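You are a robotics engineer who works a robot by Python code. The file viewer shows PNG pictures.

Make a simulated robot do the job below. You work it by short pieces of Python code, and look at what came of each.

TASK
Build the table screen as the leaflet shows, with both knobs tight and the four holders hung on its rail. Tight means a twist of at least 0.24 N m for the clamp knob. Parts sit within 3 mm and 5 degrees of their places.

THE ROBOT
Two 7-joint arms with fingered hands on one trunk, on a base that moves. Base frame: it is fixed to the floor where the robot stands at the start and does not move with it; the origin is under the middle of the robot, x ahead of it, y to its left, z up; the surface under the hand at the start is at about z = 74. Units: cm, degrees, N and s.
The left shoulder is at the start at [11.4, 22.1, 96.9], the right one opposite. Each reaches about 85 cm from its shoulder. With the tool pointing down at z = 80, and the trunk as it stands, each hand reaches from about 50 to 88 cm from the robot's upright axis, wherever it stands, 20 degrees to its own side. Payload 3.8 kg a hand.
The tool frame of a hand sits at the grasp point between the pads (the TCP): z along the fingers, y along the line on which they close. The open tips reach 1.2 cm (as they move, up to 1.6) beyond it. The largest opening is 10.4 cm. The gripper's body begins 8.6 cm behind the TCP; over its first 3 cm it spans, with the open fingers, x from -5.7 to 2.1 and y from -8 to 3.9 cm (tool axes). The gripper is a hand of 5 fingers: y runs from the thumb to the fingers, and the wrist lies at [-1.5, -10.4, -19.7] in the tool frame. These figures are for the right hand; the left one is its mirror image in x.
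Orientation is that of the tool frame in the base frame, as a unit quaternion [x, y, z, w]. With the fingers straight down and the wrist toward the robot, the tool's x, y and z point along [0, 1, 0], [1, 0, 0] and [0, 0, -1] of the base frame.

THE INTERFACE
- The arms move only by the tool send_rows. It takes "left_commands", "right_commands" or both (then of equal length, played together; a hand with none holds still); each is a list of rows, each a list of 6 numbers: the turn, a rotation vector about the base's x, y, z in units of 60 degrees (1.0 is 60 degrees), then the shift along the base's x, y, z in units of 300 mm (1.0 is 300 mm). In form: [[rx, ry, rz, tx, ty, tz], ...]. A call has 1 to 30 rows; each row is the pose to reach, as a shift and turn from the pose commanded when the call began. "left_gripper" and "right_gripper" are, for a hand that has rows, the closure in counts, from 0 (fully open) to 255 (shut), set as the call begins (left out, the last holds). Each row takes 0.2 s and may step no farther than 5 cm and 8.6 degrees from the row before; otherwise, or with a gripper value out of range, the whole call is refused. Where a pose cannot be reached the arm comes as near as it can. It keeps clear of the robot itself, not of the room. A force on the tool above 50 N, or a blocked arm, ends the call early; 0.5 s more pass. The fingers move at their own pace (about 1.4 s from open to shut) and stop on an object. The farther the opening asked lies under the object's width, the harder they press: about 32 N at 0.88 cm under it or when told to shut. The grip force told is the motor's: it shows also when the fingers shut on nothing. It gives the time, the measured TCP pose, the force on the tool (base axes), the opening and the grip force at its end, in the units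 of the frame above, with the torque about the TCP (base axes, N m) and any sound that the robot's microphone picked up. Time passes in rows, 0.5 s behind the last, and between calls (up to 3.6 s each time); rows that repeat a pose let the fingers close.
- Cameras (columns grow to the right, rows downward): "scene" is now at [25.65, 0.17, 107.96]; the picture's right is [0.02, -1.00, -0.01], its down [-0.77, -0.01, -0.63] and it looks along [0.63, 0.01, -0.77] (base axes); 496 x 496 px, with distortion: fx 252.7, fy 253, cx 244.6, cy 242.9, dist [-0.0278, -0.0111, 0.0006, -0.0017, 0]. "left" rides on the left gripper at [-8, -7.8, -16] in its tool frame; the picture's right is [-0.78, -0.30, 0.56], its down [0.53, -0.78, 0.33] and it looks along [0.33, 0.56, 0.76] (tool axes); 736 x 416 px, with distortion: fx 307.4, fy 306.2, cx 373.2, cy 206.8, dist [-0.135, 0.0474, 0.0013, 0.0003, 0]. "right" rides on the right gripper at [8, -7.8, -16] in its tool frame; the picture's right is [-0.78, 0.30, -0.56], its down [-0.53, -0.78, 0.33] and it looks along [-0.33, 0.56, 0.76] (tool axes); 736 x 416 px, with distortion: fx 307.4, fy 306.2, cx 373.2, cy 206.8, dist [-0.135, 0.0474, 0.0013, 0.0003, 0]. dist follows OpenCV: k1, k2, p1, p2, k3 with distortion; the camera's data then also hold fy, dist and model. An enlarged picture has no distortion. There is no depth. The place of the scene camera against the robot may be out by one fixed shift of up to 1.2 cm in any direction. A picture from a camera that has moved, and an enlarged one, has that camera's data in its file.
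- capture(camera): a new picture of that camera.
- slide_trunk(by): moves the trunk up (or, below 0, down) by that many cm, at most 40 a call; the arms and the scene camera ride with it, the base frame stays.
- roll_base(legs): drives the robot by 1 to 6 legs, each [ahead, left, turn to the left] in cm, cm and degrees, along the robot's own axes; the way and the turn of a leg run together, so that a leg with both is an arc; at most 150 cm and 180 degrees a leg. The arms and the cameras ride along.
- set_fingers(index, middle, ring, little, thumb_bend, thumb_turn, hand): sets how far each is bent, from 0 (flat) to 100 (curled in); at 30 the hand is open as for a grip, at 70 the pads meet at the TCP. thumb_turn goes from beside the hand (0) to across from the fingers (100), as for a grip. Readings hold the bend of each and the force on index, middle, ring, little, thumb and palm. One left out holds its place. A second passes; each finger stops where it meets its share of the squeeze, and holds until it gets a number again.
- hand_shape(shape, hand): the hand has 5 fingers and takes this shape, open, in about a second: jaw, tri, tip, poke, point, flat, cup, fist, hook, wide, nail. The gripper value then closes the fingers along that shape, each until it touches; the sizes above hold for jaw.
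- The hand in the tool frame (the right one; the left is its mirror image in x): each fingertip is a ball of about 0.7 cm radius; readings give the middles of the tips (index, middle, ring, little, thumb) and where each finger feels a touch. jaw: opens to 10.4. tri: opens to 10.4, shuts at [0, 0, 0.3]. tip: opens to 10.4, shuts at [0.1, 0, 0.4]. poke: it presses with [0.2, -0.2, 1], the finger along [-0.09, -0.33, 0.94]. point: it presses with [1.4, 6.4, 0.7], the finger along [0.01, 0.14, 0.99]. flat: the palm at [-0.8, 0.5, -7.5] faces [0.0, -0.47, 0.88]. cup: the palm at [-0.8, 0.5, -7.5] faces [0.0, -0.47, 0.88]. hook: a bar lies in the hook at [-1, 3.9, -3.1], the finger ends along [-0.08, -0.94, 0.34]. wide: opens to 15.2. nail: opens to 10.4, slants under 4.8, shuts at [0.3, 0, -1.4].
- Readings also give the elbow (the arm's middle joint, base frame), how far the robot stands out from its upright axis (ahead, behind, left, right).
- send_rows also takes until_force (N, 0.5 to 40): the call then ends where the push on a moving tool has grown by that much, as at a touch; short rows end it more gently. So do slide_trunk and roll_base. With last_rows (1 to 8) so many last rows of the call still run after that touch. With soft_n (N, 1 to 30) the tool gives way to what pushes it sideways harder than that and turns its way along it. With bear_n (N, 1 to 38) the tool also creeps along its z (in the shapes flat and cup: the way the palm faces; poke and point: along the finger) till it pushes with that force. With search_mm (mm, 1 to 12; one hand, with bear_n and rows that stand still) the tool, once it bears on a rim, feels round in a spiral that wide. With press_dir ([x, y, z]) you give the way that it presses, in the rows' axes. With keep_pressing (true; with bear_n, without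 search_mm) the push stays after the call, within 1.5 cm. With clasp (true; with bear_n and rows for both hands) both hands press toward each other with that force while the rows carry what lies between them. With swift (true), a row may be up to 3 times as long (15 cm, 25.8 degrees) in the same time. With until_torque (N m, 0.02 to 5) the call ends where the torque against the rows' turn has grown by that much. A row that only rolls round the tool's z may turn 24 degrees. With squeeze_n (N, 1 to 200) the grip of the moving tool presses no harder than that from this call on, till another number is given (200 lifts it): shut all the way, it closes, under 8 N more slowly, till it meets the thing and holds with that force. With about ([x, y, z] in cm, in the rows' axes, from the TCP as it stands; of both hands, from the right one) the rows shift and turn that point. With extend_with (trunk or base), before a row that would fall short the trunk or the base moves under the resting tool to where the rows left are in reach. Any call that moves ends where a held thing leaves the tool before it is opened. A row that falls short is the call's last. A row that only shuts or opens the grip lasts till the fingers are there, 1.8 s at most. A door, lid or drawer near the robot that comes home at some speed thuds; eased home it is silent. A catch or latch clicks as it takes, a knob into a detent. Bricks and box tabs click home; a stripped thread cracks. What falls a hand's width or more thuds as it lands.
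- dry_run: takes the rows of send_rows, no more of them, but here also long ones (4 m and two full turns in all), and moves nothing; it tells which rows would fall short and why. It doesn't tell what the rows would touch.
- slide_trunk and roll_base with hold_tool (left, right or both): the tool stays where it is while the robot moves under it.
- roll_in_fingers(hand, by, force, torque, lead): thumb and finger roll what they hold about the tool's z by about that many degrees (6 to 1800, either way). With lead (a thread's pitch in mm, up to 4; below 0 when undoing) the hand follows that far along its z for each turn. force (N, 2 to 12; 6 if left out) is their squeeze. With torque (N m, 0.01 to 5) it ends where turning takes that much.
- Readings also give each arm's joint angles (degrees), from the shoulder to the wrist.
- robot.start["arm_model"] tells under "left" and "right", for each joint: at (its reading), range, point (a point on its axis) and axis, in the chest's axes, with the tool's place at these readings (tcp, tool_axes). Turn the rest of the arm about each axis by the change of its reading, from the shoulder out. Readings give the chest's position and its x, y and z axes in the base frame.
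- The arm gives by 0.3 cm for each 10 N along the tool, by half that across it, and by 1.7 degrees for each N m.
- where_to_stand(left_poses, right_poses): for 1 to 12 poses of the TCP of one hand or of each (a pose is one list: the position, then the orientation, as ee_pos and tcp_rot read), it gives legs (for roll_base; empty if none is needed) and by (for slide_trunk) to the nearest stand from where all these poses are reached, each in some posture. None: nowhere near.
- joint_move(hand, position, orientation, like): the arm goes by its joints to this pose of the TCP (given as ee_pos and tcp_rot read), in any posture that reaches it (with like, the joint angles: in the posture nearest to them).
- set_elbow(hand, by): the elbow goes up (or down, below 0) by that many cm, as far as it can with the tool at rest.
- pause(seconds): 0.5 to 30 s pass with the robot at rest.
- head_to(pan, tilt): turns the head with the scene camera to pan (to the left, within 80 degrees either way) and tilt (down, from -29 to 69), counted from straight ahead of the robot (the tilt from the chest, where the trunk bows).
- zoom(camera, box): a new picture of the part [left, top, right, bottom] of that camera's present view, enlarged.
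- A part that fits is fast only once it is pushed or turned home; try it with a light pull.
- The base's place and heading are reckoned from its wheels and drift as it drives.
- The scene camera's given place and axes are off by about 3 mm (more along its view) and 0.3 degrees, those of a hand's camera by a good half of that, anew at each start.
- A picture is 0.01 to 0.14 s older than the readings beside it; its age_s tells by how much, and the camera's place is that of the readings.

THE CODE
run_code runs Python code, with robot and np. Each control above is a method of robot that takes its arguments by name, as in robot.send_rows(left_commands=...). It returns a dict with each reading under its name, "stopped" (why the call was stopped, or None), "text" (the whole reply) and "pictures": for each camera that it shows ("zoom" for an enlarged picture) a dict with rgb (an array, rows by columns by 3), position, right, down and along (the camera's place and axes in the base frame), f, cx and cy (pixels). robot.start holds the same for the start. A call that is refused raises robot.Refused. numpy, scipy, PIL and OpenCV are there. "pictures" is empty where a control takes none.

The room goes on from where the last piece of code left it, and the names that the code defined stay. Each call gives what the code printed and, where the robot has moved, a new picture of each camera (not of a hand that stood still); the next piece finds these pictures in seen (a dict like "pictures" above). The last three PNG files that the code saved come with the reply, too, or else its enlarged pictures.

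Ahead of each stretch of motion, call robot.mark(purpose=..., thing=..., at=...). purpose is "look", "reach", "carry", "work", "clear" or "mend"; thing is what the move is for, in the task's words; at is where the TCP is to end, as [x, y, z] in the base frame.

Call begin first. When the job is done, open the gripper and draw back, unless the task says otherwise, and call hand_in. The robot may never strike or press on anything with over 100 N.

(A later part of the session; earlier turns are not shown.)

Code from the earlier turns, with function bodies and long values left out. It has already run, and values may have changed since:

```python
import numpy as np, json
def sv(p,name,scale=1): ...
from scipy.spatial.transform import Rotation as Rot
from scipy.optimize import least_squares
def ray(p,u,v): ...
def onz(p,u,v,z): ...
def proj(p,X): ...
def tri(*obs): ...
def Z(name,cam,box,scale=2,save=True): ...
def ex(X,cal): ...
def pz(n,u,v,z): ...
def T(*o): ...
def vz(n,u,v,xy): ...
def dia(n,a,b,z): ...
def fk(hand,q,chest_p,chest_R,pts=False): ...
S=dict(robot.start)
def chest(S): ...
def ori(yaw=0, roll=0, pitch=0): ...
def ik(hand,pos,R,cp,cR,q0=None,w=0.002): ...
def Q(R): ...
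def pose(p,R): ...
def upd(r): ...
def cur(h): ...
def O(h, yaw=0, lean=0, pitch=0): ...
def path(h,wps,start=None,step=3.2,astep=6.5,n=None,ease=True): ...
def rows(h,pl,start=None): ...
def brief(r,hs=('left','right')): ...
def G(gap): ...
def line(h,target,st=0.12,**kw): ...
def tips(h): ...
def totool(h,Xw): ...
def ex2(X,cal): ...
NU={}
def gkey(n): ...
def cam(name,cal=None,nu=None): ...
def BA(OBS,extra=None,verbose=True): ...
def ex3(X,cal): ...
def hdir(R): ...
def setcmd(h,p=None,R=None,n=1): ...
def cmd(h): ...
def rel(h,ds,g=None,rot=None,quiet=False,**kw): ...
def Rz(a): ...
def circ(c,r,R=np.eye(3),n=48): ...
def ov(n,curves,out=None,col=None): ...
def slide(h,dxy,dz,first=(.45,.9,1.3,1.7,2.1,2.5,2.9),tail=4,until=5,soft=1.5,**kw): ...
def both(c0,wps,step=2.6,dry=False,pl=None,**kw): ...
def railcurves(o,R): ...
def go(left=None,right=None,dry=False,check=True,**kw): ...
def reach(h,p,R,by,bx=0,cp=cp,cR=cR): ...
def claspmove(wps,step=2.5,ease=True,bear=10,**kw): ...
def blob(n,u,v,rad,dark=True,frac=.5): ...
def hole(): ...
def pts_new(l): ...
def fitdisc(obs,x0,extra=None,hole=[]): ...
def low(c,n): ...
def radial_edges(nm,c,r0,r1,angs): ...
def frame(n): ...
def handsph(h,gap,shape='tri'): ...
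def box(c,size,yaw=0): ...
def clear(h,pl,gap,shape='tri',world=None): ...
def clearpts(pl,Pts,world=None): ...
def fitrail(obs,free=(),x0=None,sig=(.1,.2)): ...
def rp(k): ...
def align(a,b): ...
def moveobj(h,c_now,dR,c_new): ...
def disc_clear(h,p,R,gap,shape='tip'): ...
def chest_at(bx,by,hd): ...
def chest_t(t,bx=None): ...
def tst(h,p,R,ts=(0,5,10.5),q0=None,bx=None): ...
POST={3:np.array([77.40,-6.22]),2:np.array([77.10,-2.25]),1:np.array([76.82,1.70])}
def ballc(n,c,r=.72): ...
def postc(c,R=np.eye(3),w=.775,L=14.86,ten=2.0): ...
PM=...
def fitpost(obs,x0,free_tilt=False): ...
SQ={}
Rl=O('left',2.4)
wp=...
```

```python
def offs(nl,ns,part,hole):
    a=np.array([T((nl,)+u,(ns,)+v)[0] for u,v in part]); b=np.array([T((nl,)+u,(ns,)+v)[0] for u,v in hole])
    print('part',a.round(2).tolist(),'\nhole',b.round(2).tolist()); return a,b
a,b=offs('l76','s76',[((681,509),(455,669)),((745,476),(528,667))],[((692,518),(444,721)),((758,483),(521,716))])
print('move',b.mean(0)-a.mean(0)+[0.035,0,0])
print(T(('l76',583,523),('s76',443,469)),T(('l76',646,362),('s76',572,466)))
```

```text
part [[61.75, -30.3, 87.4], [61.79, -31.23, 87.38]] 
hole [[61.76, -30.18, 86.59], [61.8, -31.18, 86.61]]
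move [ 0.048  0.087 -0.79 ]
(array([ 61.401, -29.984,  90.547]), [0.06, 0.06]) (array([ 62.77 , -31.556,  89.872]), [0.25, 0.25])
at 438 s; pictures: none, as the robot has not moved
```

```python
def insert(h,dxy,zs,f=5,**kw):
    ds=[[dxy[0]*min(1,(i+1)/2),dxy[1]*min(1,(i+1)/2),-z] for i,z in enumerate(zs)]
    return rel(h,ds,until_force=f,**kw)
z0=cur('left')[0][2]
r=insert('left',[0.05,0.09],[.15,.35,.55,.7,.85,1.0,1.2,1.5,1.9,2.3,2.7,3.1,3.45,3.7,3.9,4.1,4.3,4.5])
print('down',z0-cur('left')[0][2])
Z('l77','left',[350,220,510,320]); Z('s77','scene',[215,140,285,210])
```

```text
t 441.7 stopped: stopped in row 18 (left hand): the force on the tool changed by as much as was asked; the commanded pose now lies on the row's line, as far along as the tool got
  left [62.36, -30.46, 100.99] F [0.4, 0.4, 1.5] M [0.03, -0.06, 0.0] gap 1.01 gf 13.7 ff [12.2, 0.0, 0.1, 0.0, 12.1, 0.1]
   > left_touch: [[-0.13, 0.57, 0.29], -, -, -, [-0.2, -1.02, 0.2]]
   > left joints allow a turn about the tool's z of: [100.0, -40.0]
   > stopped in row 18 (left hand): the force on the tool changed by as much as was asked; the commanded pose now lies on the row's line, as far along as the tool got
down 3.8400000000000034
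at 442 s; pictures: scene, left, l77.png, s77.png
```

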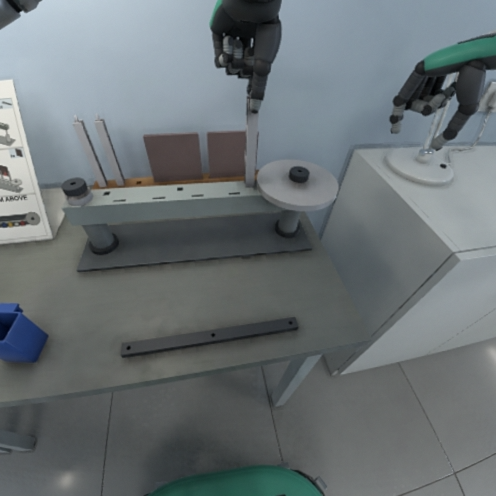

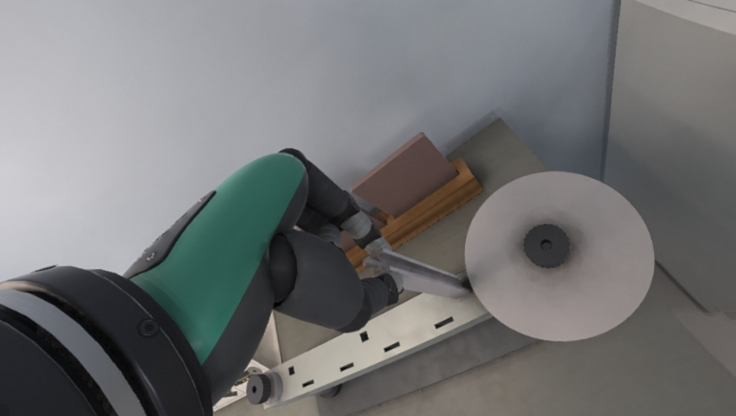

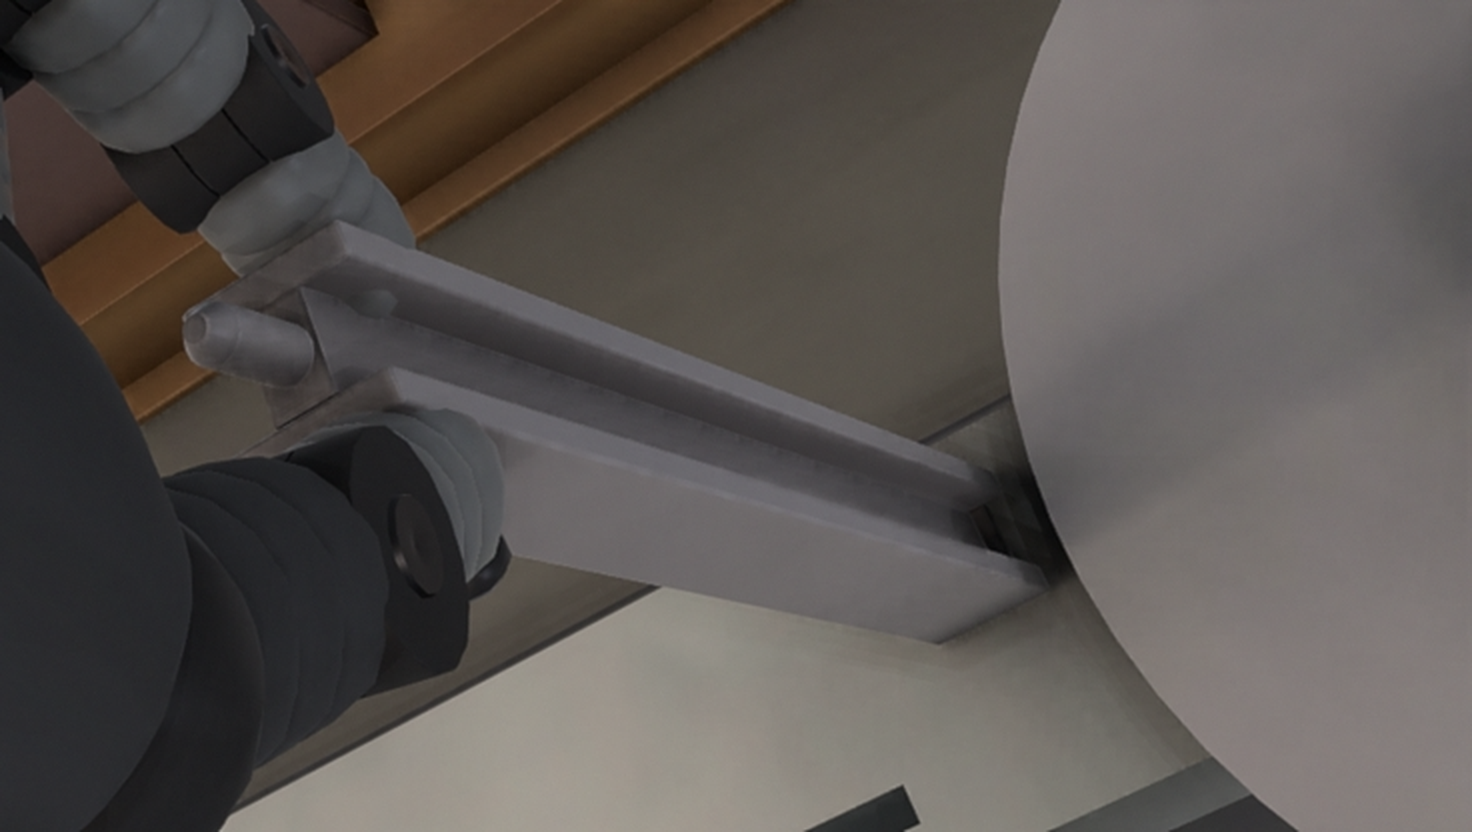

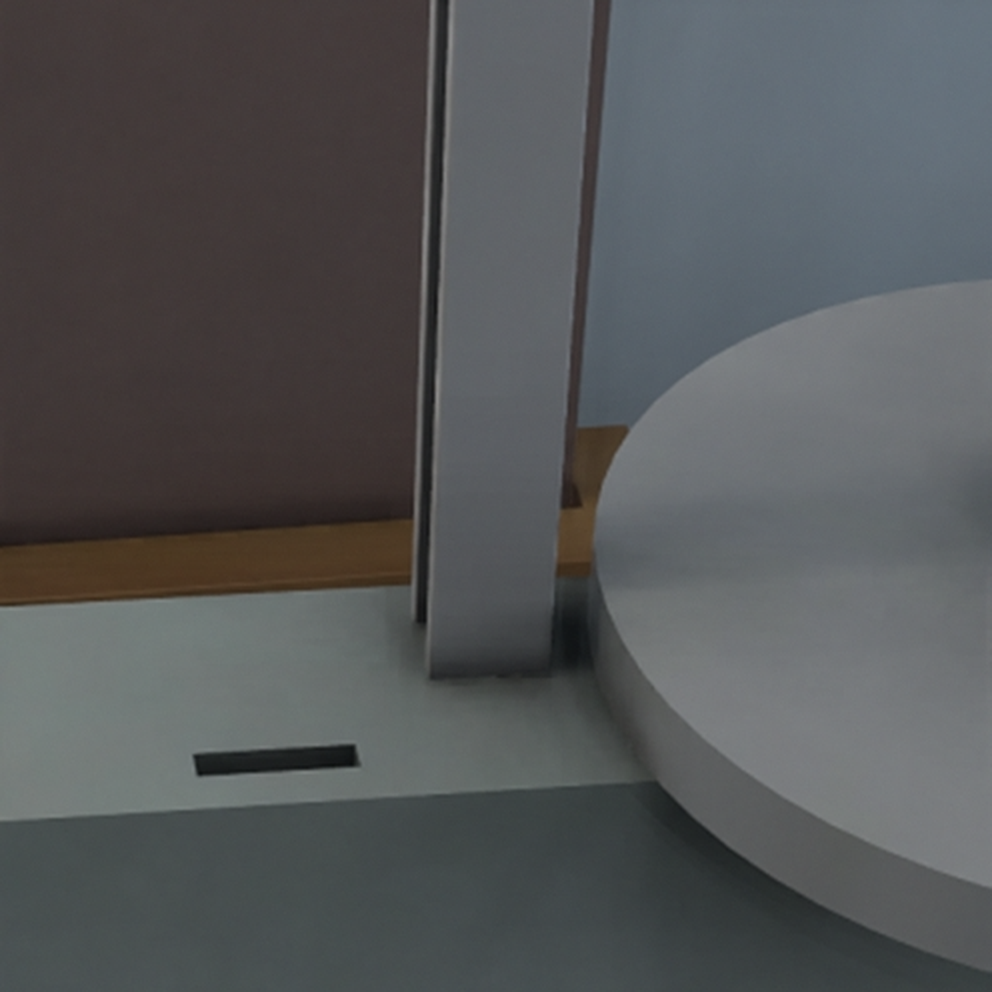

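```python
print(pz('s77',428,680,86.67),pz('s77',551,677,86.67),'expect x',SQ[3][0]-.775, T(('l77',940,643),('s77',428,680)),T(('l77',1046,586),('s77',551,677)))
def release_up(h,gap,dz=1.2):
    setcmd(h); return rel(h,[[0,0,0],[0,0,0.1],[0,0,dz]],g=G(gap),quiet=True)
robot.mark(purpose='clear',thing='post',at=[63,-29,105])
release_up('left',3.0)
robot.mark(purpose='reach',thing='second post',at=[77.1,-2.25,92.3])
p,R=cmd('left')
r=go(left=[(p+[0,0.3,2.6],Rl),(np.array([66,-22,105.]),O('left',2.8)),(np.array([75.5,-4.5,99.]),O('left',4)),(np.r_[POST[2],95.6],O('left',4.5))],step=3.4)
Z('l78','left',[350,220,490,320]); Z('s78','scene',[60,85,140,165])
t=tips('left'); ov('s78',[ballc('s78',t[0]),ballc('s78',t[4])]+postc(np.r_[POST[2],92.88],Rz(4.5)))
```

```text
[ 61.358 -29.848  86.67 ] [ 61.336 -31.455  86.67 ] expect x 61.403774235156575 (array([ 61.307, -29.927,  86.651]), [0.09, 0.09]) (array([ 61.39 , -31.484,  86.621]), [0.02, 0.02])
t 446.6 stopped: None
  left [76.71, -2.34, 95.57] F [-0.6, 0.5, 0.1] M [0.02, 0.0, 0.0] gap 3.24 gf 0.1 ff [0.1, 0.0, 0.1, 0.1, 0.1, 0.0]
   > left joints allow a turn about the tool's z of: [40.0, -50.0]
  err left [-0.39 -0.09 -0.03] 0.38 q [111.7, 23.3, -70.8, 51.1, 61.5, -76.2, 29.2]
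at 447 s; pictures: scene, left, l78.png, s78.png, s78_o.png
```

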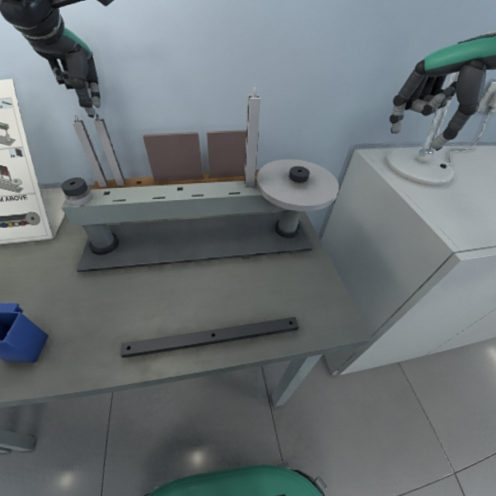

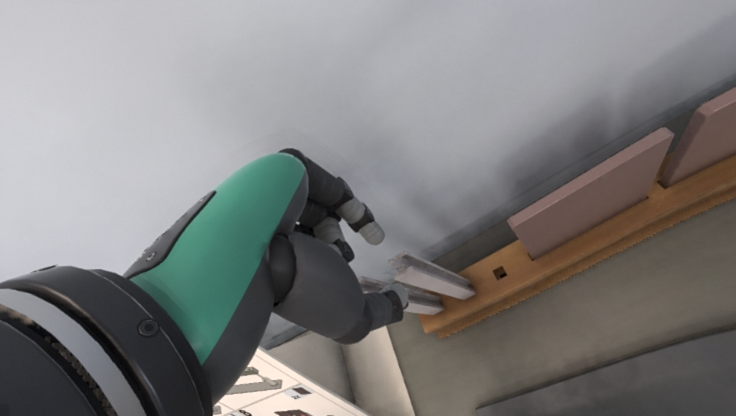

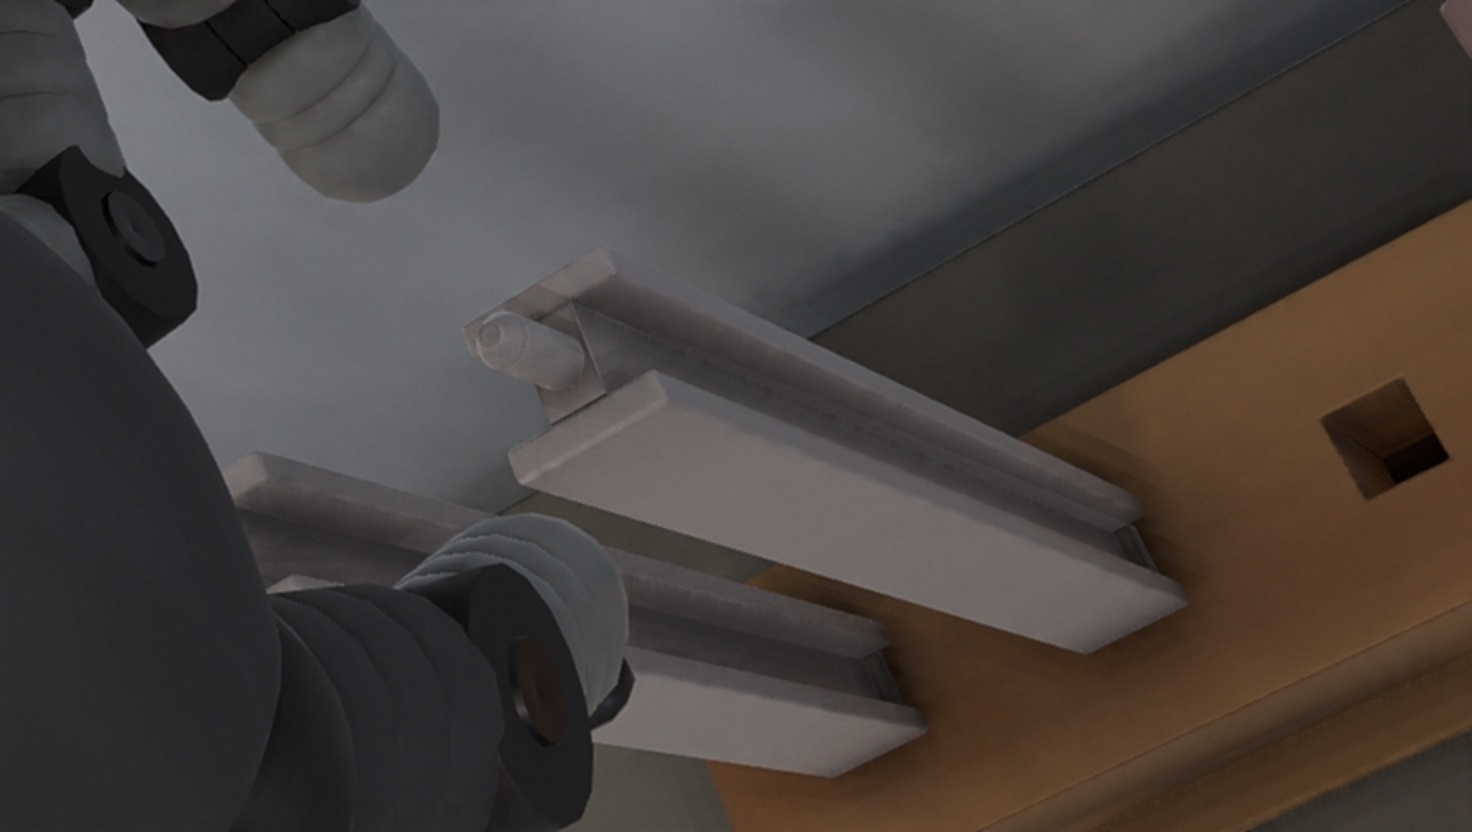

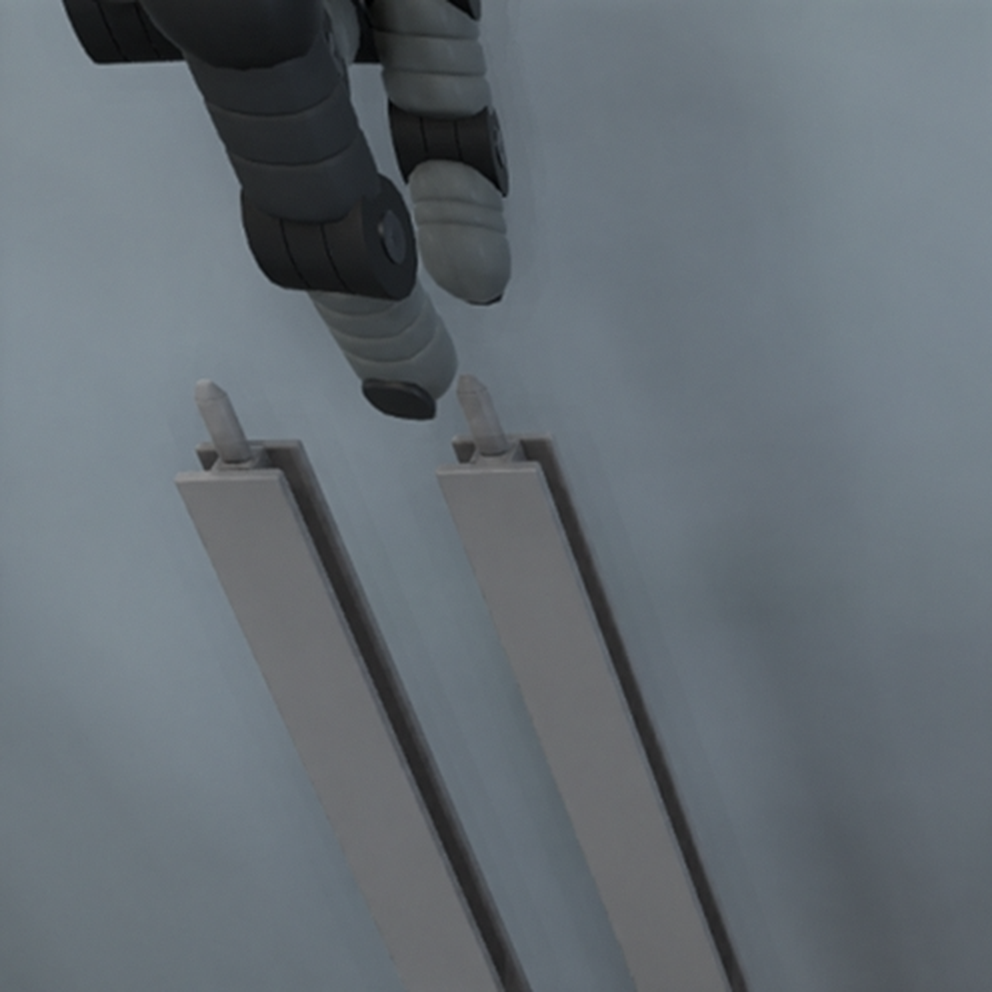

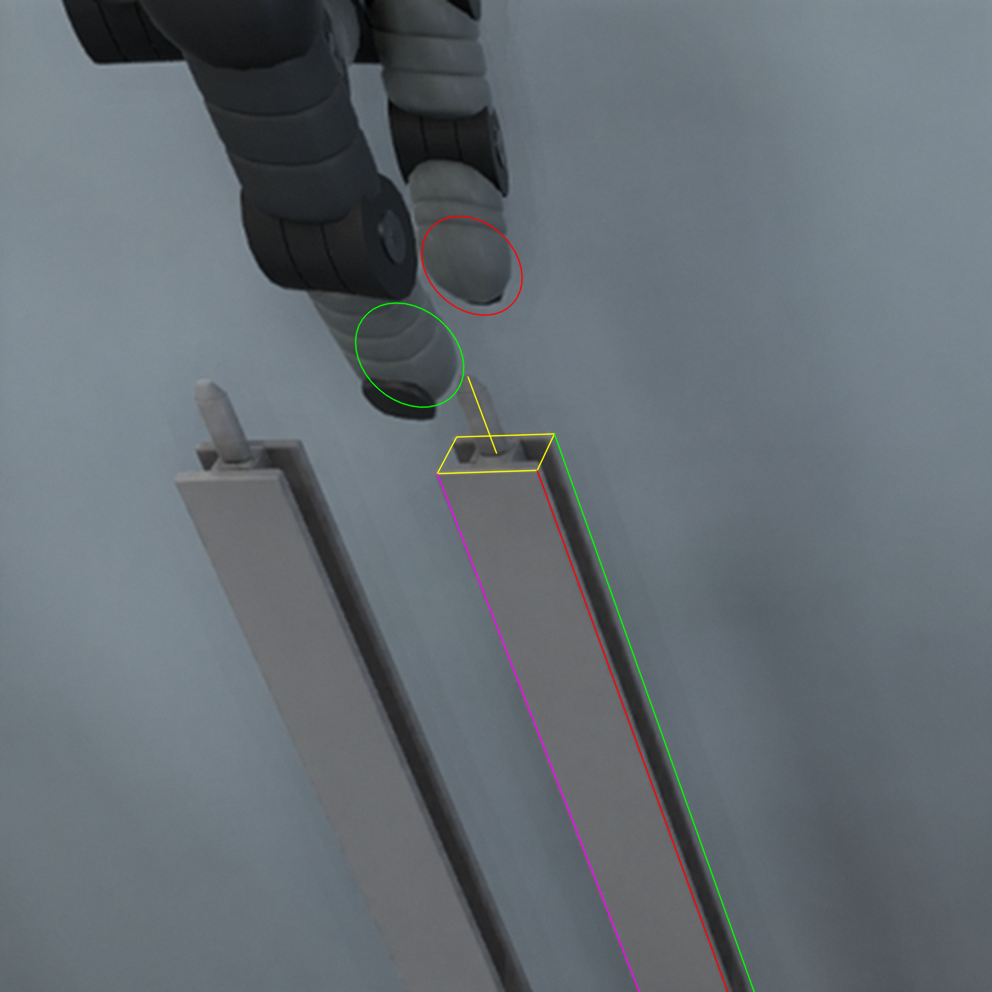

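```python
def pickpost(n,obs,p0):
    x,e=fitpost([(n,k,uv) for k,uv in obs.items()],[*p0,92.88,3.5,0,0]); t=totool('left',x[:3]); print(x.round(2),e,t.round(2))
    p,R=cur('left'); d=R@(t-np.array([-0.08,-0.15,0])); d[2]=92.25-(p[2]+cmd('left')[0][2])/2; print('d',d.round(2))
    return d
d=pickpost('l78',dict(FLt=(522,485),FRt=(668,402),BRt=(606,248),tip=(492,335),FLb=(1087,654),FRb=(1188,602)),POST[2])
def takepost(d):
    r=rel('left',[d*s for s in (.2,.5,.75,.92,1)],until_force=4,quiet=True)
    assert not r['stopped'], r['stopped']
    r=rel('left',[[0,0,0]]*2,g=255,squeeze_n=14)
    assert 0.9<S['left_finger_gap']<1.7
assert np.abs(d[:2]).max()<.7
takepost(d)
robot.mark(purpose='carry',thing='second post',at=[61.66,-18.2,101.0])
p,R=cmd('left')
r=rel('left',[[0,0,z] for z in (.3,.9,1.8,2.9,4.2)],quiet=True)
p,R=cmd('left')
r=go(left=[(p+[-1.2,-0.3,3.3],O('left',4)),(np.array([68.5,-10.5,106.0]),O('left',3)),(np.array([62.8,-17,106.1]),Rl),(np.r_[SQ[2][:2],105.0],Rl)],step=2.6)
Z('l79','left',[400,240,540,330]); Z('s79','scene',[145,140,215,210])
```

```text
[77.2  -2.15 92.83  3.92  0.    0.  ] [ 0.3 -0.6  0.   0.7 -1.3 -1.6  0.5  2.3 -1.1 -1.6  1.7  0.1] [0.15 0.48 2.75]
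d [ 0.63  0.28 -3.33]
t 450.4 stopped: None
  left [77.56, -2.13, 92.29] F [0.8, -0.2, 0.5] M [0.03, -0.02, 0.06] gap 1.51 gf 14.7 ff [11.6, 0.0, 0.0, 0.1, 11.6, 0.0]
   > left_mean force: [0.09, 0.15, 0.26]
   > left_touch: [[-0.11, 0.67, 0.29], -, -, -, [0.02, -0.95, 0.17]]
   > right_mean force: [0.11, 0.02, -0.17]
   > left joints allow a turn about the tool's z of: [40.0, -40.0]
t 455.1 stopped: None
  left [61.71, -18.26, 105.08] F [0.0, 0.1, 1.0] M [-0.02, -0.04, -0.02] gap 1.51 gf 13.9 ff [12.6, 0.1, 0.0, 0.1, 12.6, 0.1]
   > left_touch: [[-0.08, 0.76, 0.32], -, -, -, [-0.1, -0.81, 0.21]]
   > left joints allow a turn about the tool's z of: [110.0, -80.0]
  err left [ 0.052 -0.07   0.08 ] 0.25 q [121.1, 21.0, -69.6, 82.5, 66.3, -98.6, 57.2]
at 455 s; pictures: scene, left, l79.png, s79.png
```

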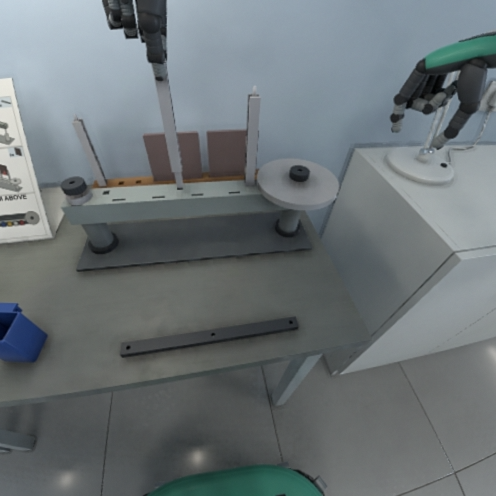

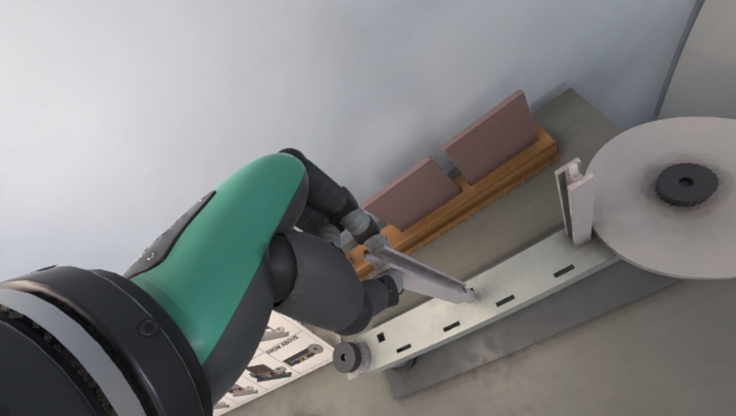

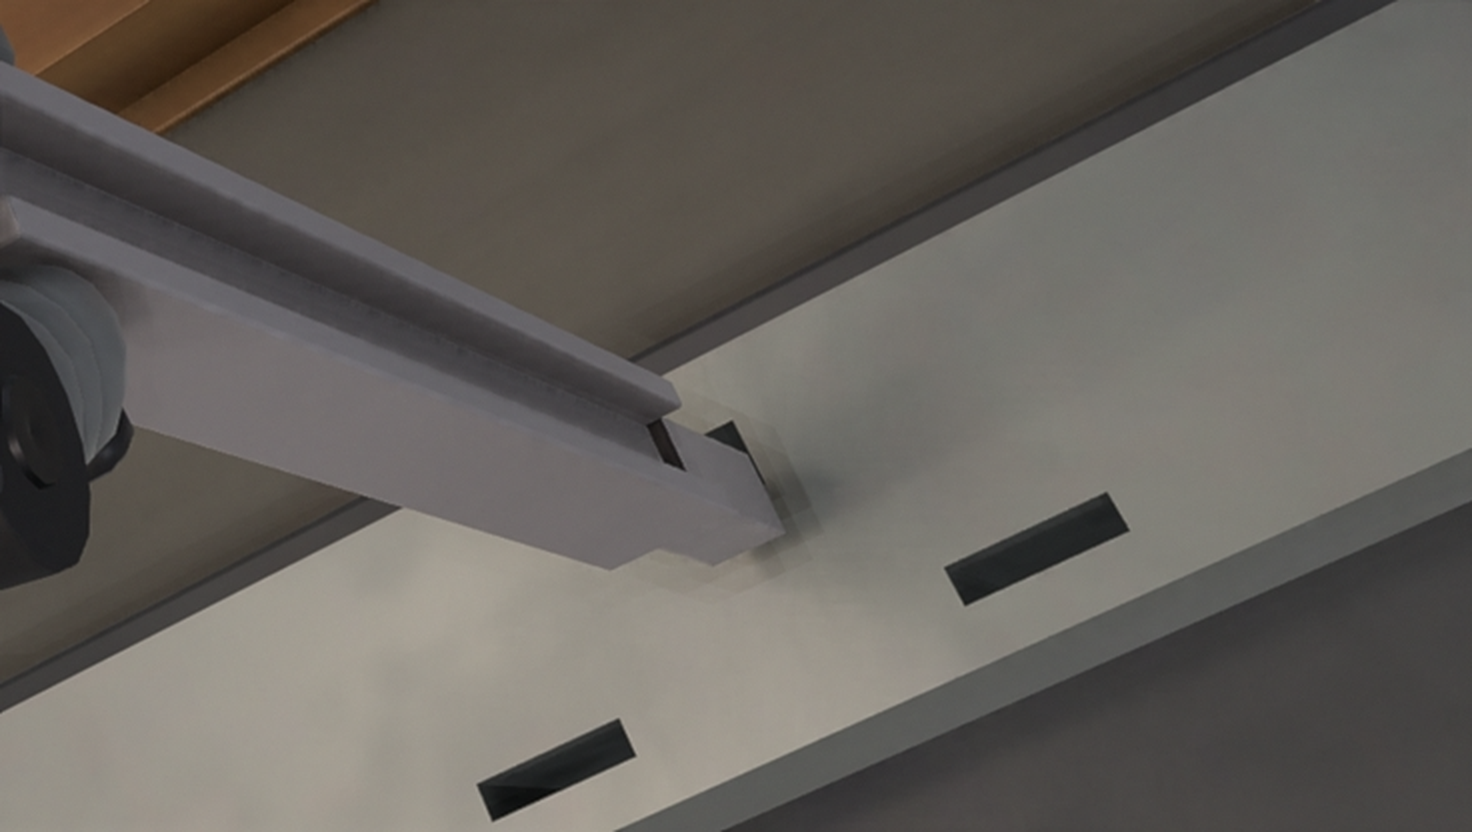

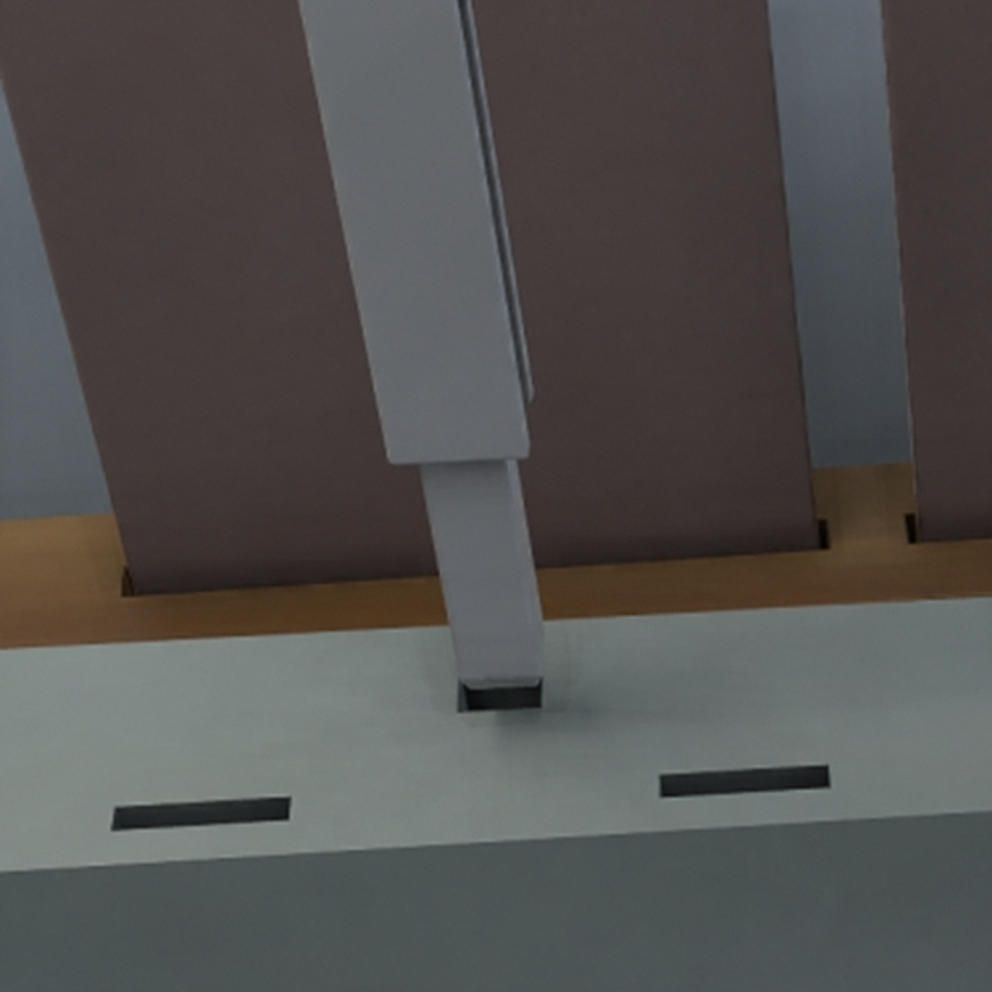

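```python
def fixcam(obs,sp=.15,sa=.3,px=1.5):
    # obs: (name, X, uv) ; all of one picture group
    key=gkey(obs[0][0])
    def res(e):
        nu=dict(NU); nu[key]=e
        return np.r_[np.ravel([proj(cam(n,nu=nu),[np.array(X_,float)])[0]-np.array(uv) for n,X_,uv in obs])/px,e[:3]/sp,e[3:]/sa]
    s=least_squares(res,np.zeros(6)); NU[key]=s.x; print('fix',key,s.x.round(2),(s.fun[:-6]*px).round(1))
def railpts(ns,uvs): return [pz(ns,u,v,86.67) for u,v in uvs]
sl=railpts('s79',[(115,808),(292,797),(289,820),(111,831),(659,775),(828,765),(830,787),(661,798)])
fixcam([('l79',X_,uv) for X_,uv in zip(sl,[(477,785),(619,718),(636,756),(493,822),(945,568),(1108,492),(1130,530),(965,606)])],px=2.5)
hf=np.array(railpts('s79',[(457,713),(542,708)])); print(hf,pz('l79',732,420,86.67))
a=np.array([T(('l79',712,568),('s79',461,682))[0],T(('l79',783,532),('s79',539,679))[0]]); print(a)
print('move',hf.mean(0)-a.mean(0)+[.035,0,0])
Z('l79t','left',[350,220,510,320]); Z('s79t','scene',[125,50,195,120])
```

```text
fix ('l', np.float64(54.31), np.float64(-26.55), np.float64(121.05), np.float64(0.541), np.float64(0.357), np.float64(-0.762)) [ 0.    0.08 -0.1   0.05 -0.03  0.02] [ 0.7  0.2  1.4  0.2  0.5 -0.6 -0.6 -0.4 -1.   0.2 -1.1  0.9 -0.9 -0.1
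  1.2 -0.1]
[[ 61.084 -17.701  86.67 ]
 [ 61.132 -18.745  86.67 ]] [ 62.171 -18.684  86.67 ]
[[ 60.491 -17.91   87.542]
 [ 60.562 -18.855  87.497]]
move [ 0.617  0.159 -0.849]
at 455 s; pictures: l79t.png, s79t.png
```

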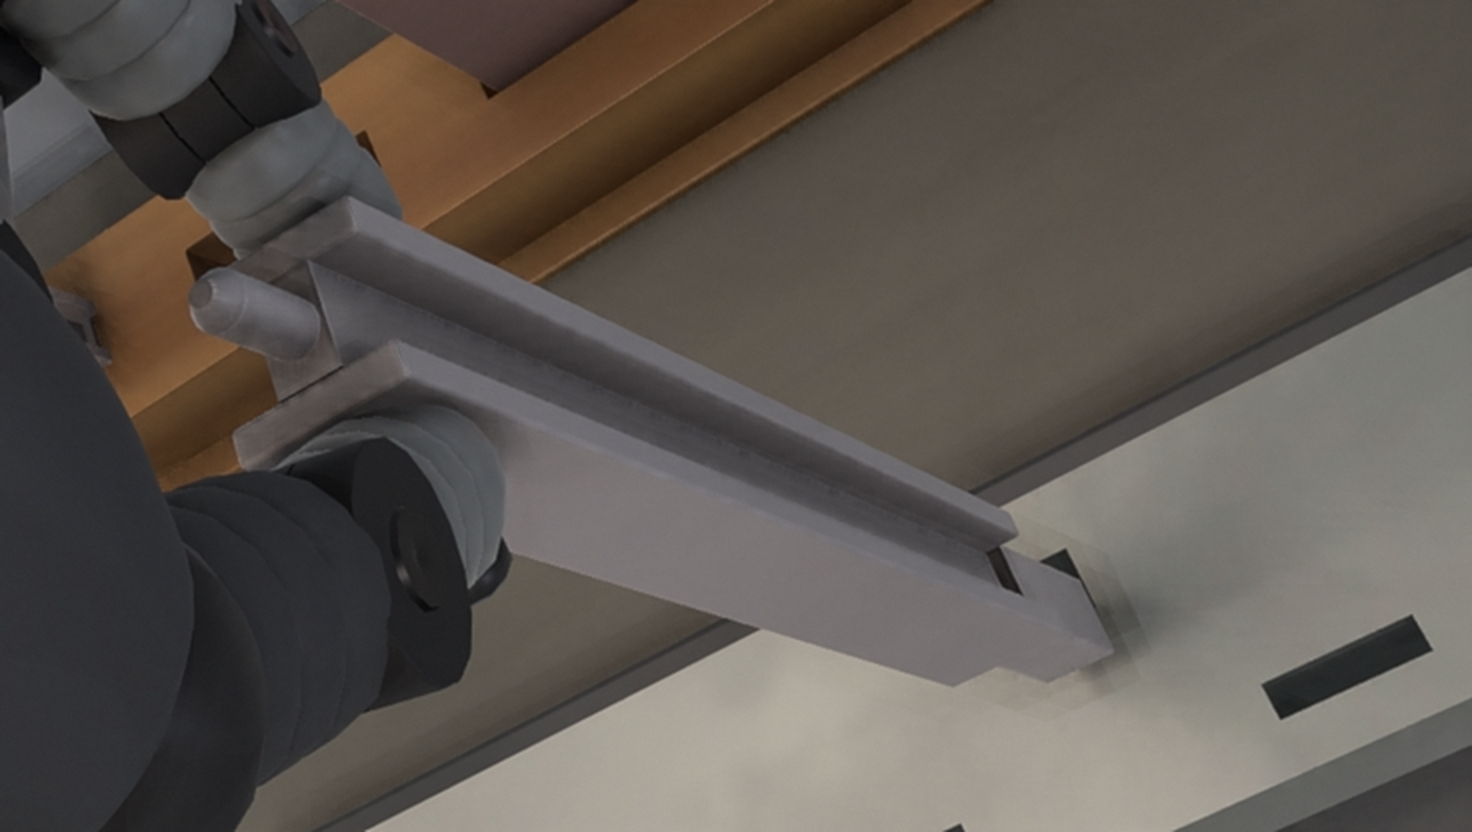

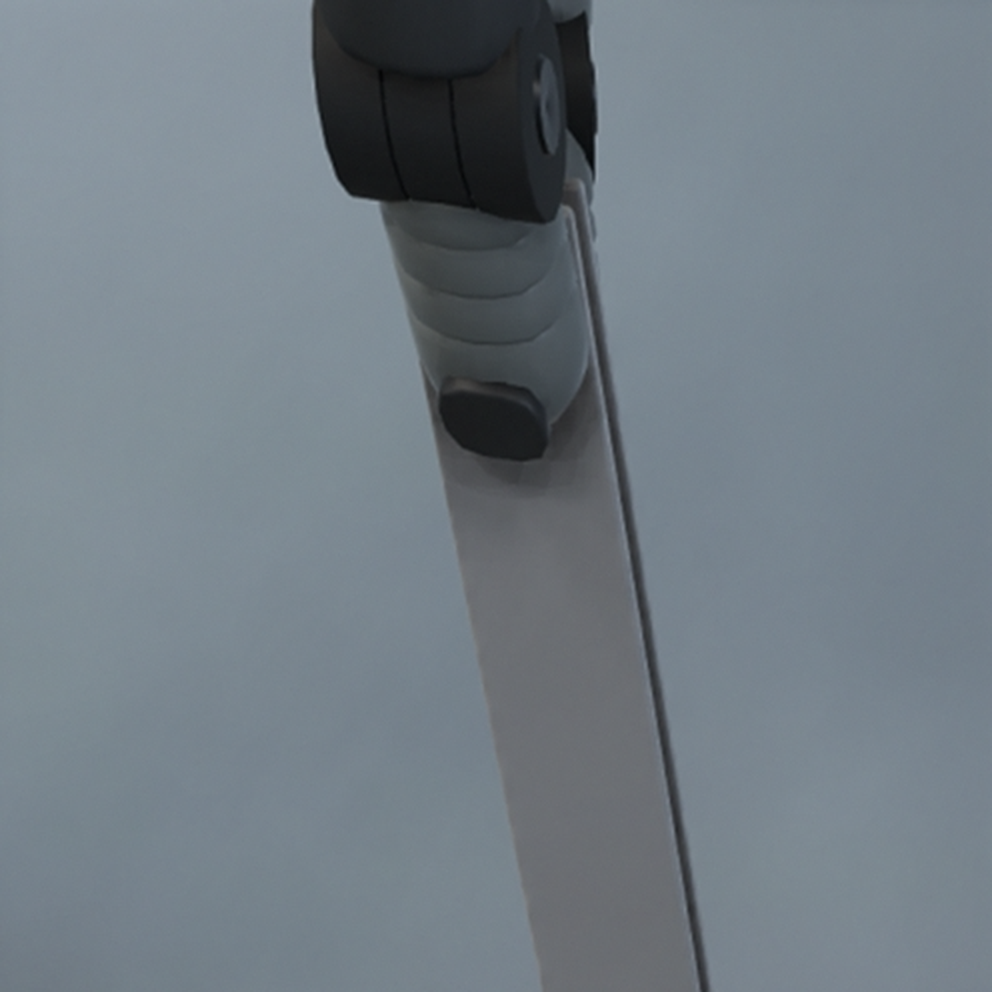

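```python
PM['tFL']=(-.47,.47,-18.02); PM['tFR']=(-.47,-.47,-18.02)
x,e=fitpost([('l79t','FRt',(411,376)),('l79t','BRt',(346,195)),('l79t','tip',(204,294)),('l79t','FLt',(243,469)),('l79t','FLb',(953,687)),('s79t','FRt',(569,208)),('s79t','BRt',(583,182)),('s79','FLb',(388,463)),('s79','FRb',(529,458)),('l79','tFL',(712,568)),('l79','tFR',(783,532)),('s79','tFL',(461,682)),('s79','tFR',(539,679))],[61.7,-18.2,105.6,2.4,0,0],True)
print(x.round(2),e)
def postR(x): return Rot.from_rotvec(np.radians([x[4],x[5],0])).as_matrix()@Rz(x[3])
def alignpost(x,hole,ten_now=None,zend=87.15):
    Rp=postR(x); ten=x[:3]+Rp@np.array([0,0,-18.1]) if ten_now is None else ten_now
    dR=Rz(2.37)@Rp.T; p,R=cur('left')
    pn=np.r_[hole[:2],zend]+dR@(p-ten); rv=np.degrees(Rot.from_matrix(dR).as_rotvec())
    print('ten',ten.round(2),'dp',(pn-p).round(2),'rot',rv.round(2)); return pn-p,rv
hole=hf.mean(0)+Rz(2.37)@np.array([.51,0,0]); print(hole)
d,rv=alignpost(x,hole)
assert np.linalg.norm(d)<1.2 and np.linalg.norm(rv)<5
r=rel('left',[d*s for s in (.3,.7,1)],rot=[rv*s for s in (.3,.7,1)])
Z('l80','left',[400,240,540,330]); Z('s80','scene',[145,140,215,210])
```

```text
[ 61.54 -18.27 105.57   1.83  -0.36   1.82] [-2.5 -1.4  1.8  1.3 -1.1 -0.1  1.9 -0.5 -1.6  2.2  0.8  6.2 -0.7 -1.9
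  1.5 -1.3 -2.6 -2.7  2.  -0.6  0.7  2.9  0.3 -1.8  0.5 -3. ]
[ 61.617 -18.202  86.67 ]
ten [ 60.97 -18.39  87.48] dp [ 0.09  0.08 -0.31] rot [ 0.37 -1.82  0.54]
t 455.9 stopped: None
  left [61.79, -18.23, 104.62] F [0.7, 0.0, -0.1] M [0.0, 0.0, 0.02] gap 1.51 gf 13.8 ff [12.7, 0.1, 0.0, 0.0, 12.6, 0.1]
   > left_touch: [[-0.08, 0.63, 0.25], -, -, -, [-0.09, -1.03, 0.21]]
   > left joints allow a turn about the tool's z of: [110.0, -80.0]
at 456 s; pictures: scene, left, l80.png, s80.png
```

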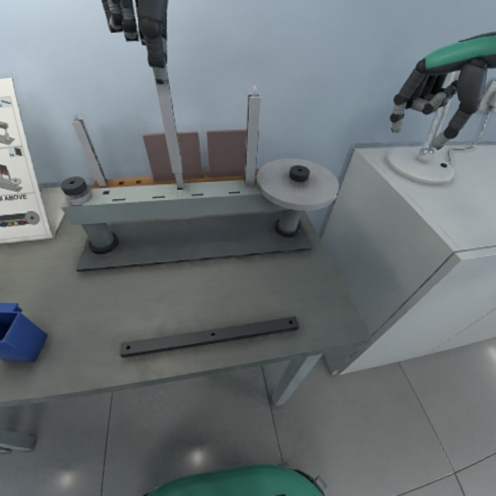

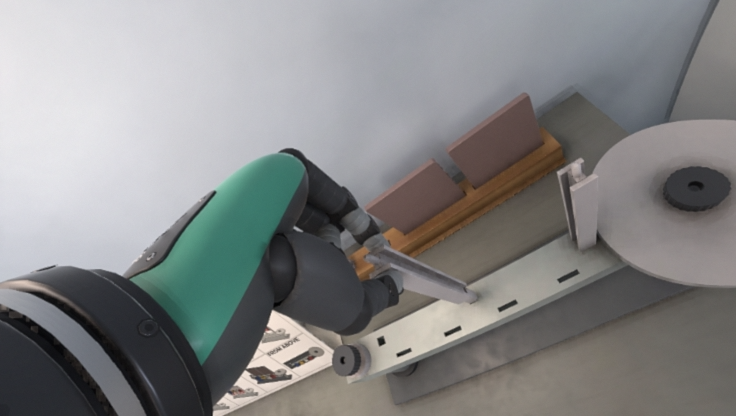

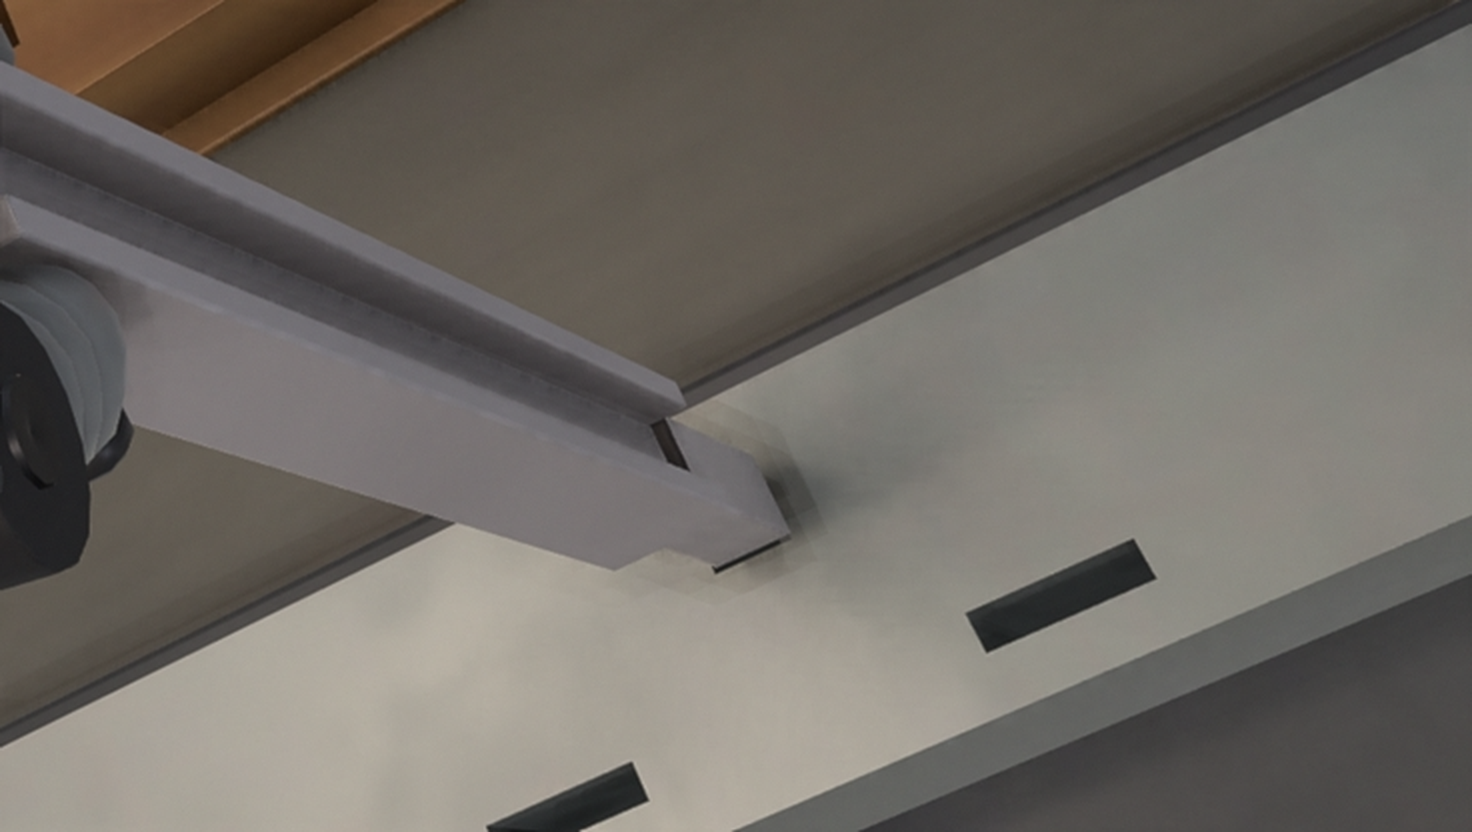

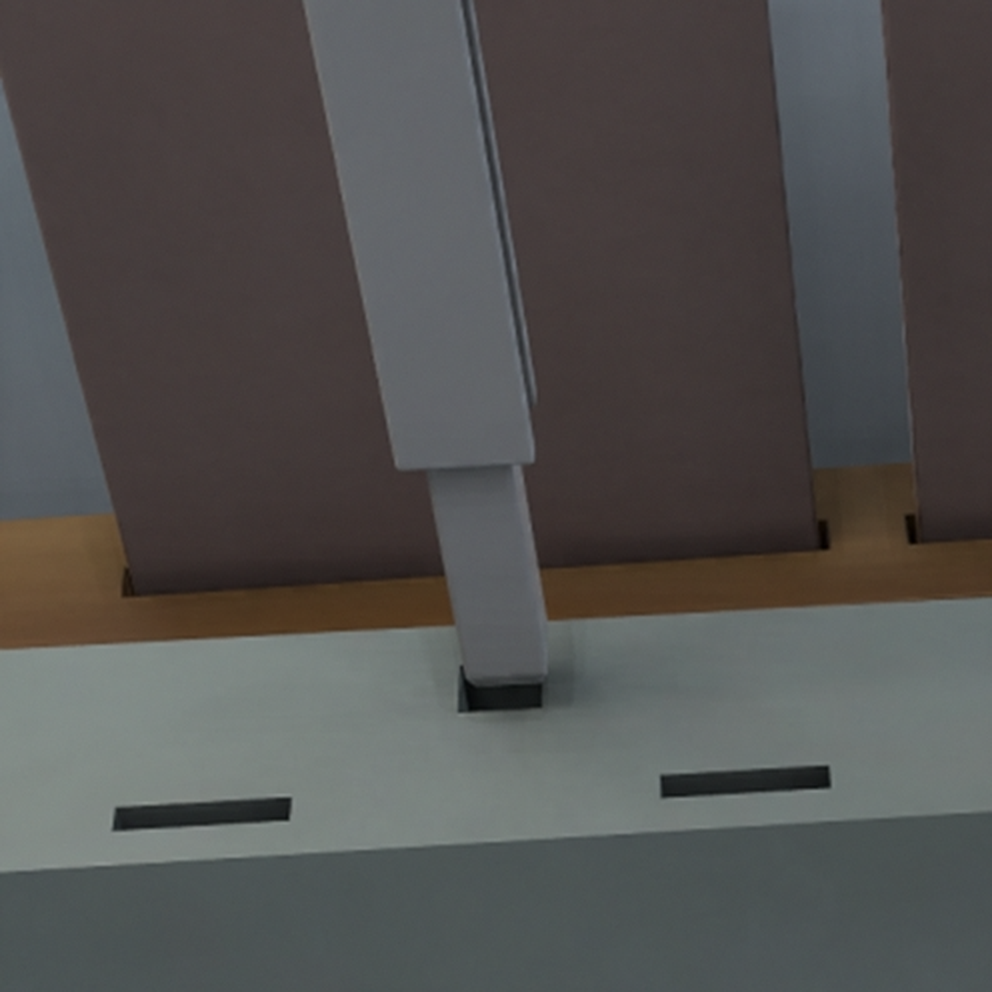

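```python
hf=np.array(railpts('s80',[(458,713),(542,709)])); sl=railpts('s80',[(660,775),(829,765),(831,787),(662,798),(292,797),(289,820)])
fixcam([('l80',X_,uv) for X_,uv in zip(sl+[hf[0]],[(966,613),(1133,539),(1157,578),(987,653),(632,762),(649,800),(715,574)])],px=2.5)
a=np.array([T(('l80',716,568),('s80',466,679))[0],T(('l80',791,534),('s80',544,676))[0]]); print(a)
m=hf.mean(0)-a.mean(0)+[.035,0,0]; print('move',m)
assert np.abs(m[:2]).max()<.35
z0=cur('left')[0][2]
r=insert('left',m[:2],[.05,.15,.3,.45,.6,.8,1.1,1.5,1.9,2.3,2.7,3.05,3.3,3.5,3.7,3.9,4.1,4.3])
print('down',z0-cur('left')[0][2])
Z('l81','left',[350,220,510,320]); Z('s81','scene',[145,140,215,210])
```

```text
fix ('l', np.float64(54.0), np.float64(-26.69), np.float64(120.38), np.float64(0.559), np.float64(0.365), np.float64(-0.745)) [ 0.03  0.08 -0.01  0.08 -0.03  0.06] [-0.5  0.6  0.3  0.1 -1.3 -0.7  0.8 -0.4  0.5 -0.1 -0.7  0.2  0.8  0.4]
[[ 61.04  -17.884  87.205]
 [ 61.078 -18.856  87.18 ]]
move [ 0.077  0.147 -0.523]
t 460.1 stopped: stopped in row 18 (left hand): the force on the tool changed by as much as was asked; the commanded pose now lies on the row's line, as far along as the tool got
  left [61.84, -18.09, 101.01] F [0.3, -0.5, 2.7] M [-0.02, 0.05, -0.02] gap 1.28 gf 13.8 ff [11.5, 0.0, 0.0, 0.1, 11.5, 0.1]
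   > left_touch: [[-0.08, 0.67, 0.25], -, -, -, [-0.16, -0.87, 0.2]]
   > left joints allow a turn about the tool's z of: [120.0, -90.0]
   > stopped in row 18 (left hand): the force on the tool changed by as much as was asked; the commanded pose now lies on the row's line, as far along as the tool got
down 3.6099999999999994
at 460 s; pictures: scene, left, l81.png, s81.png
```

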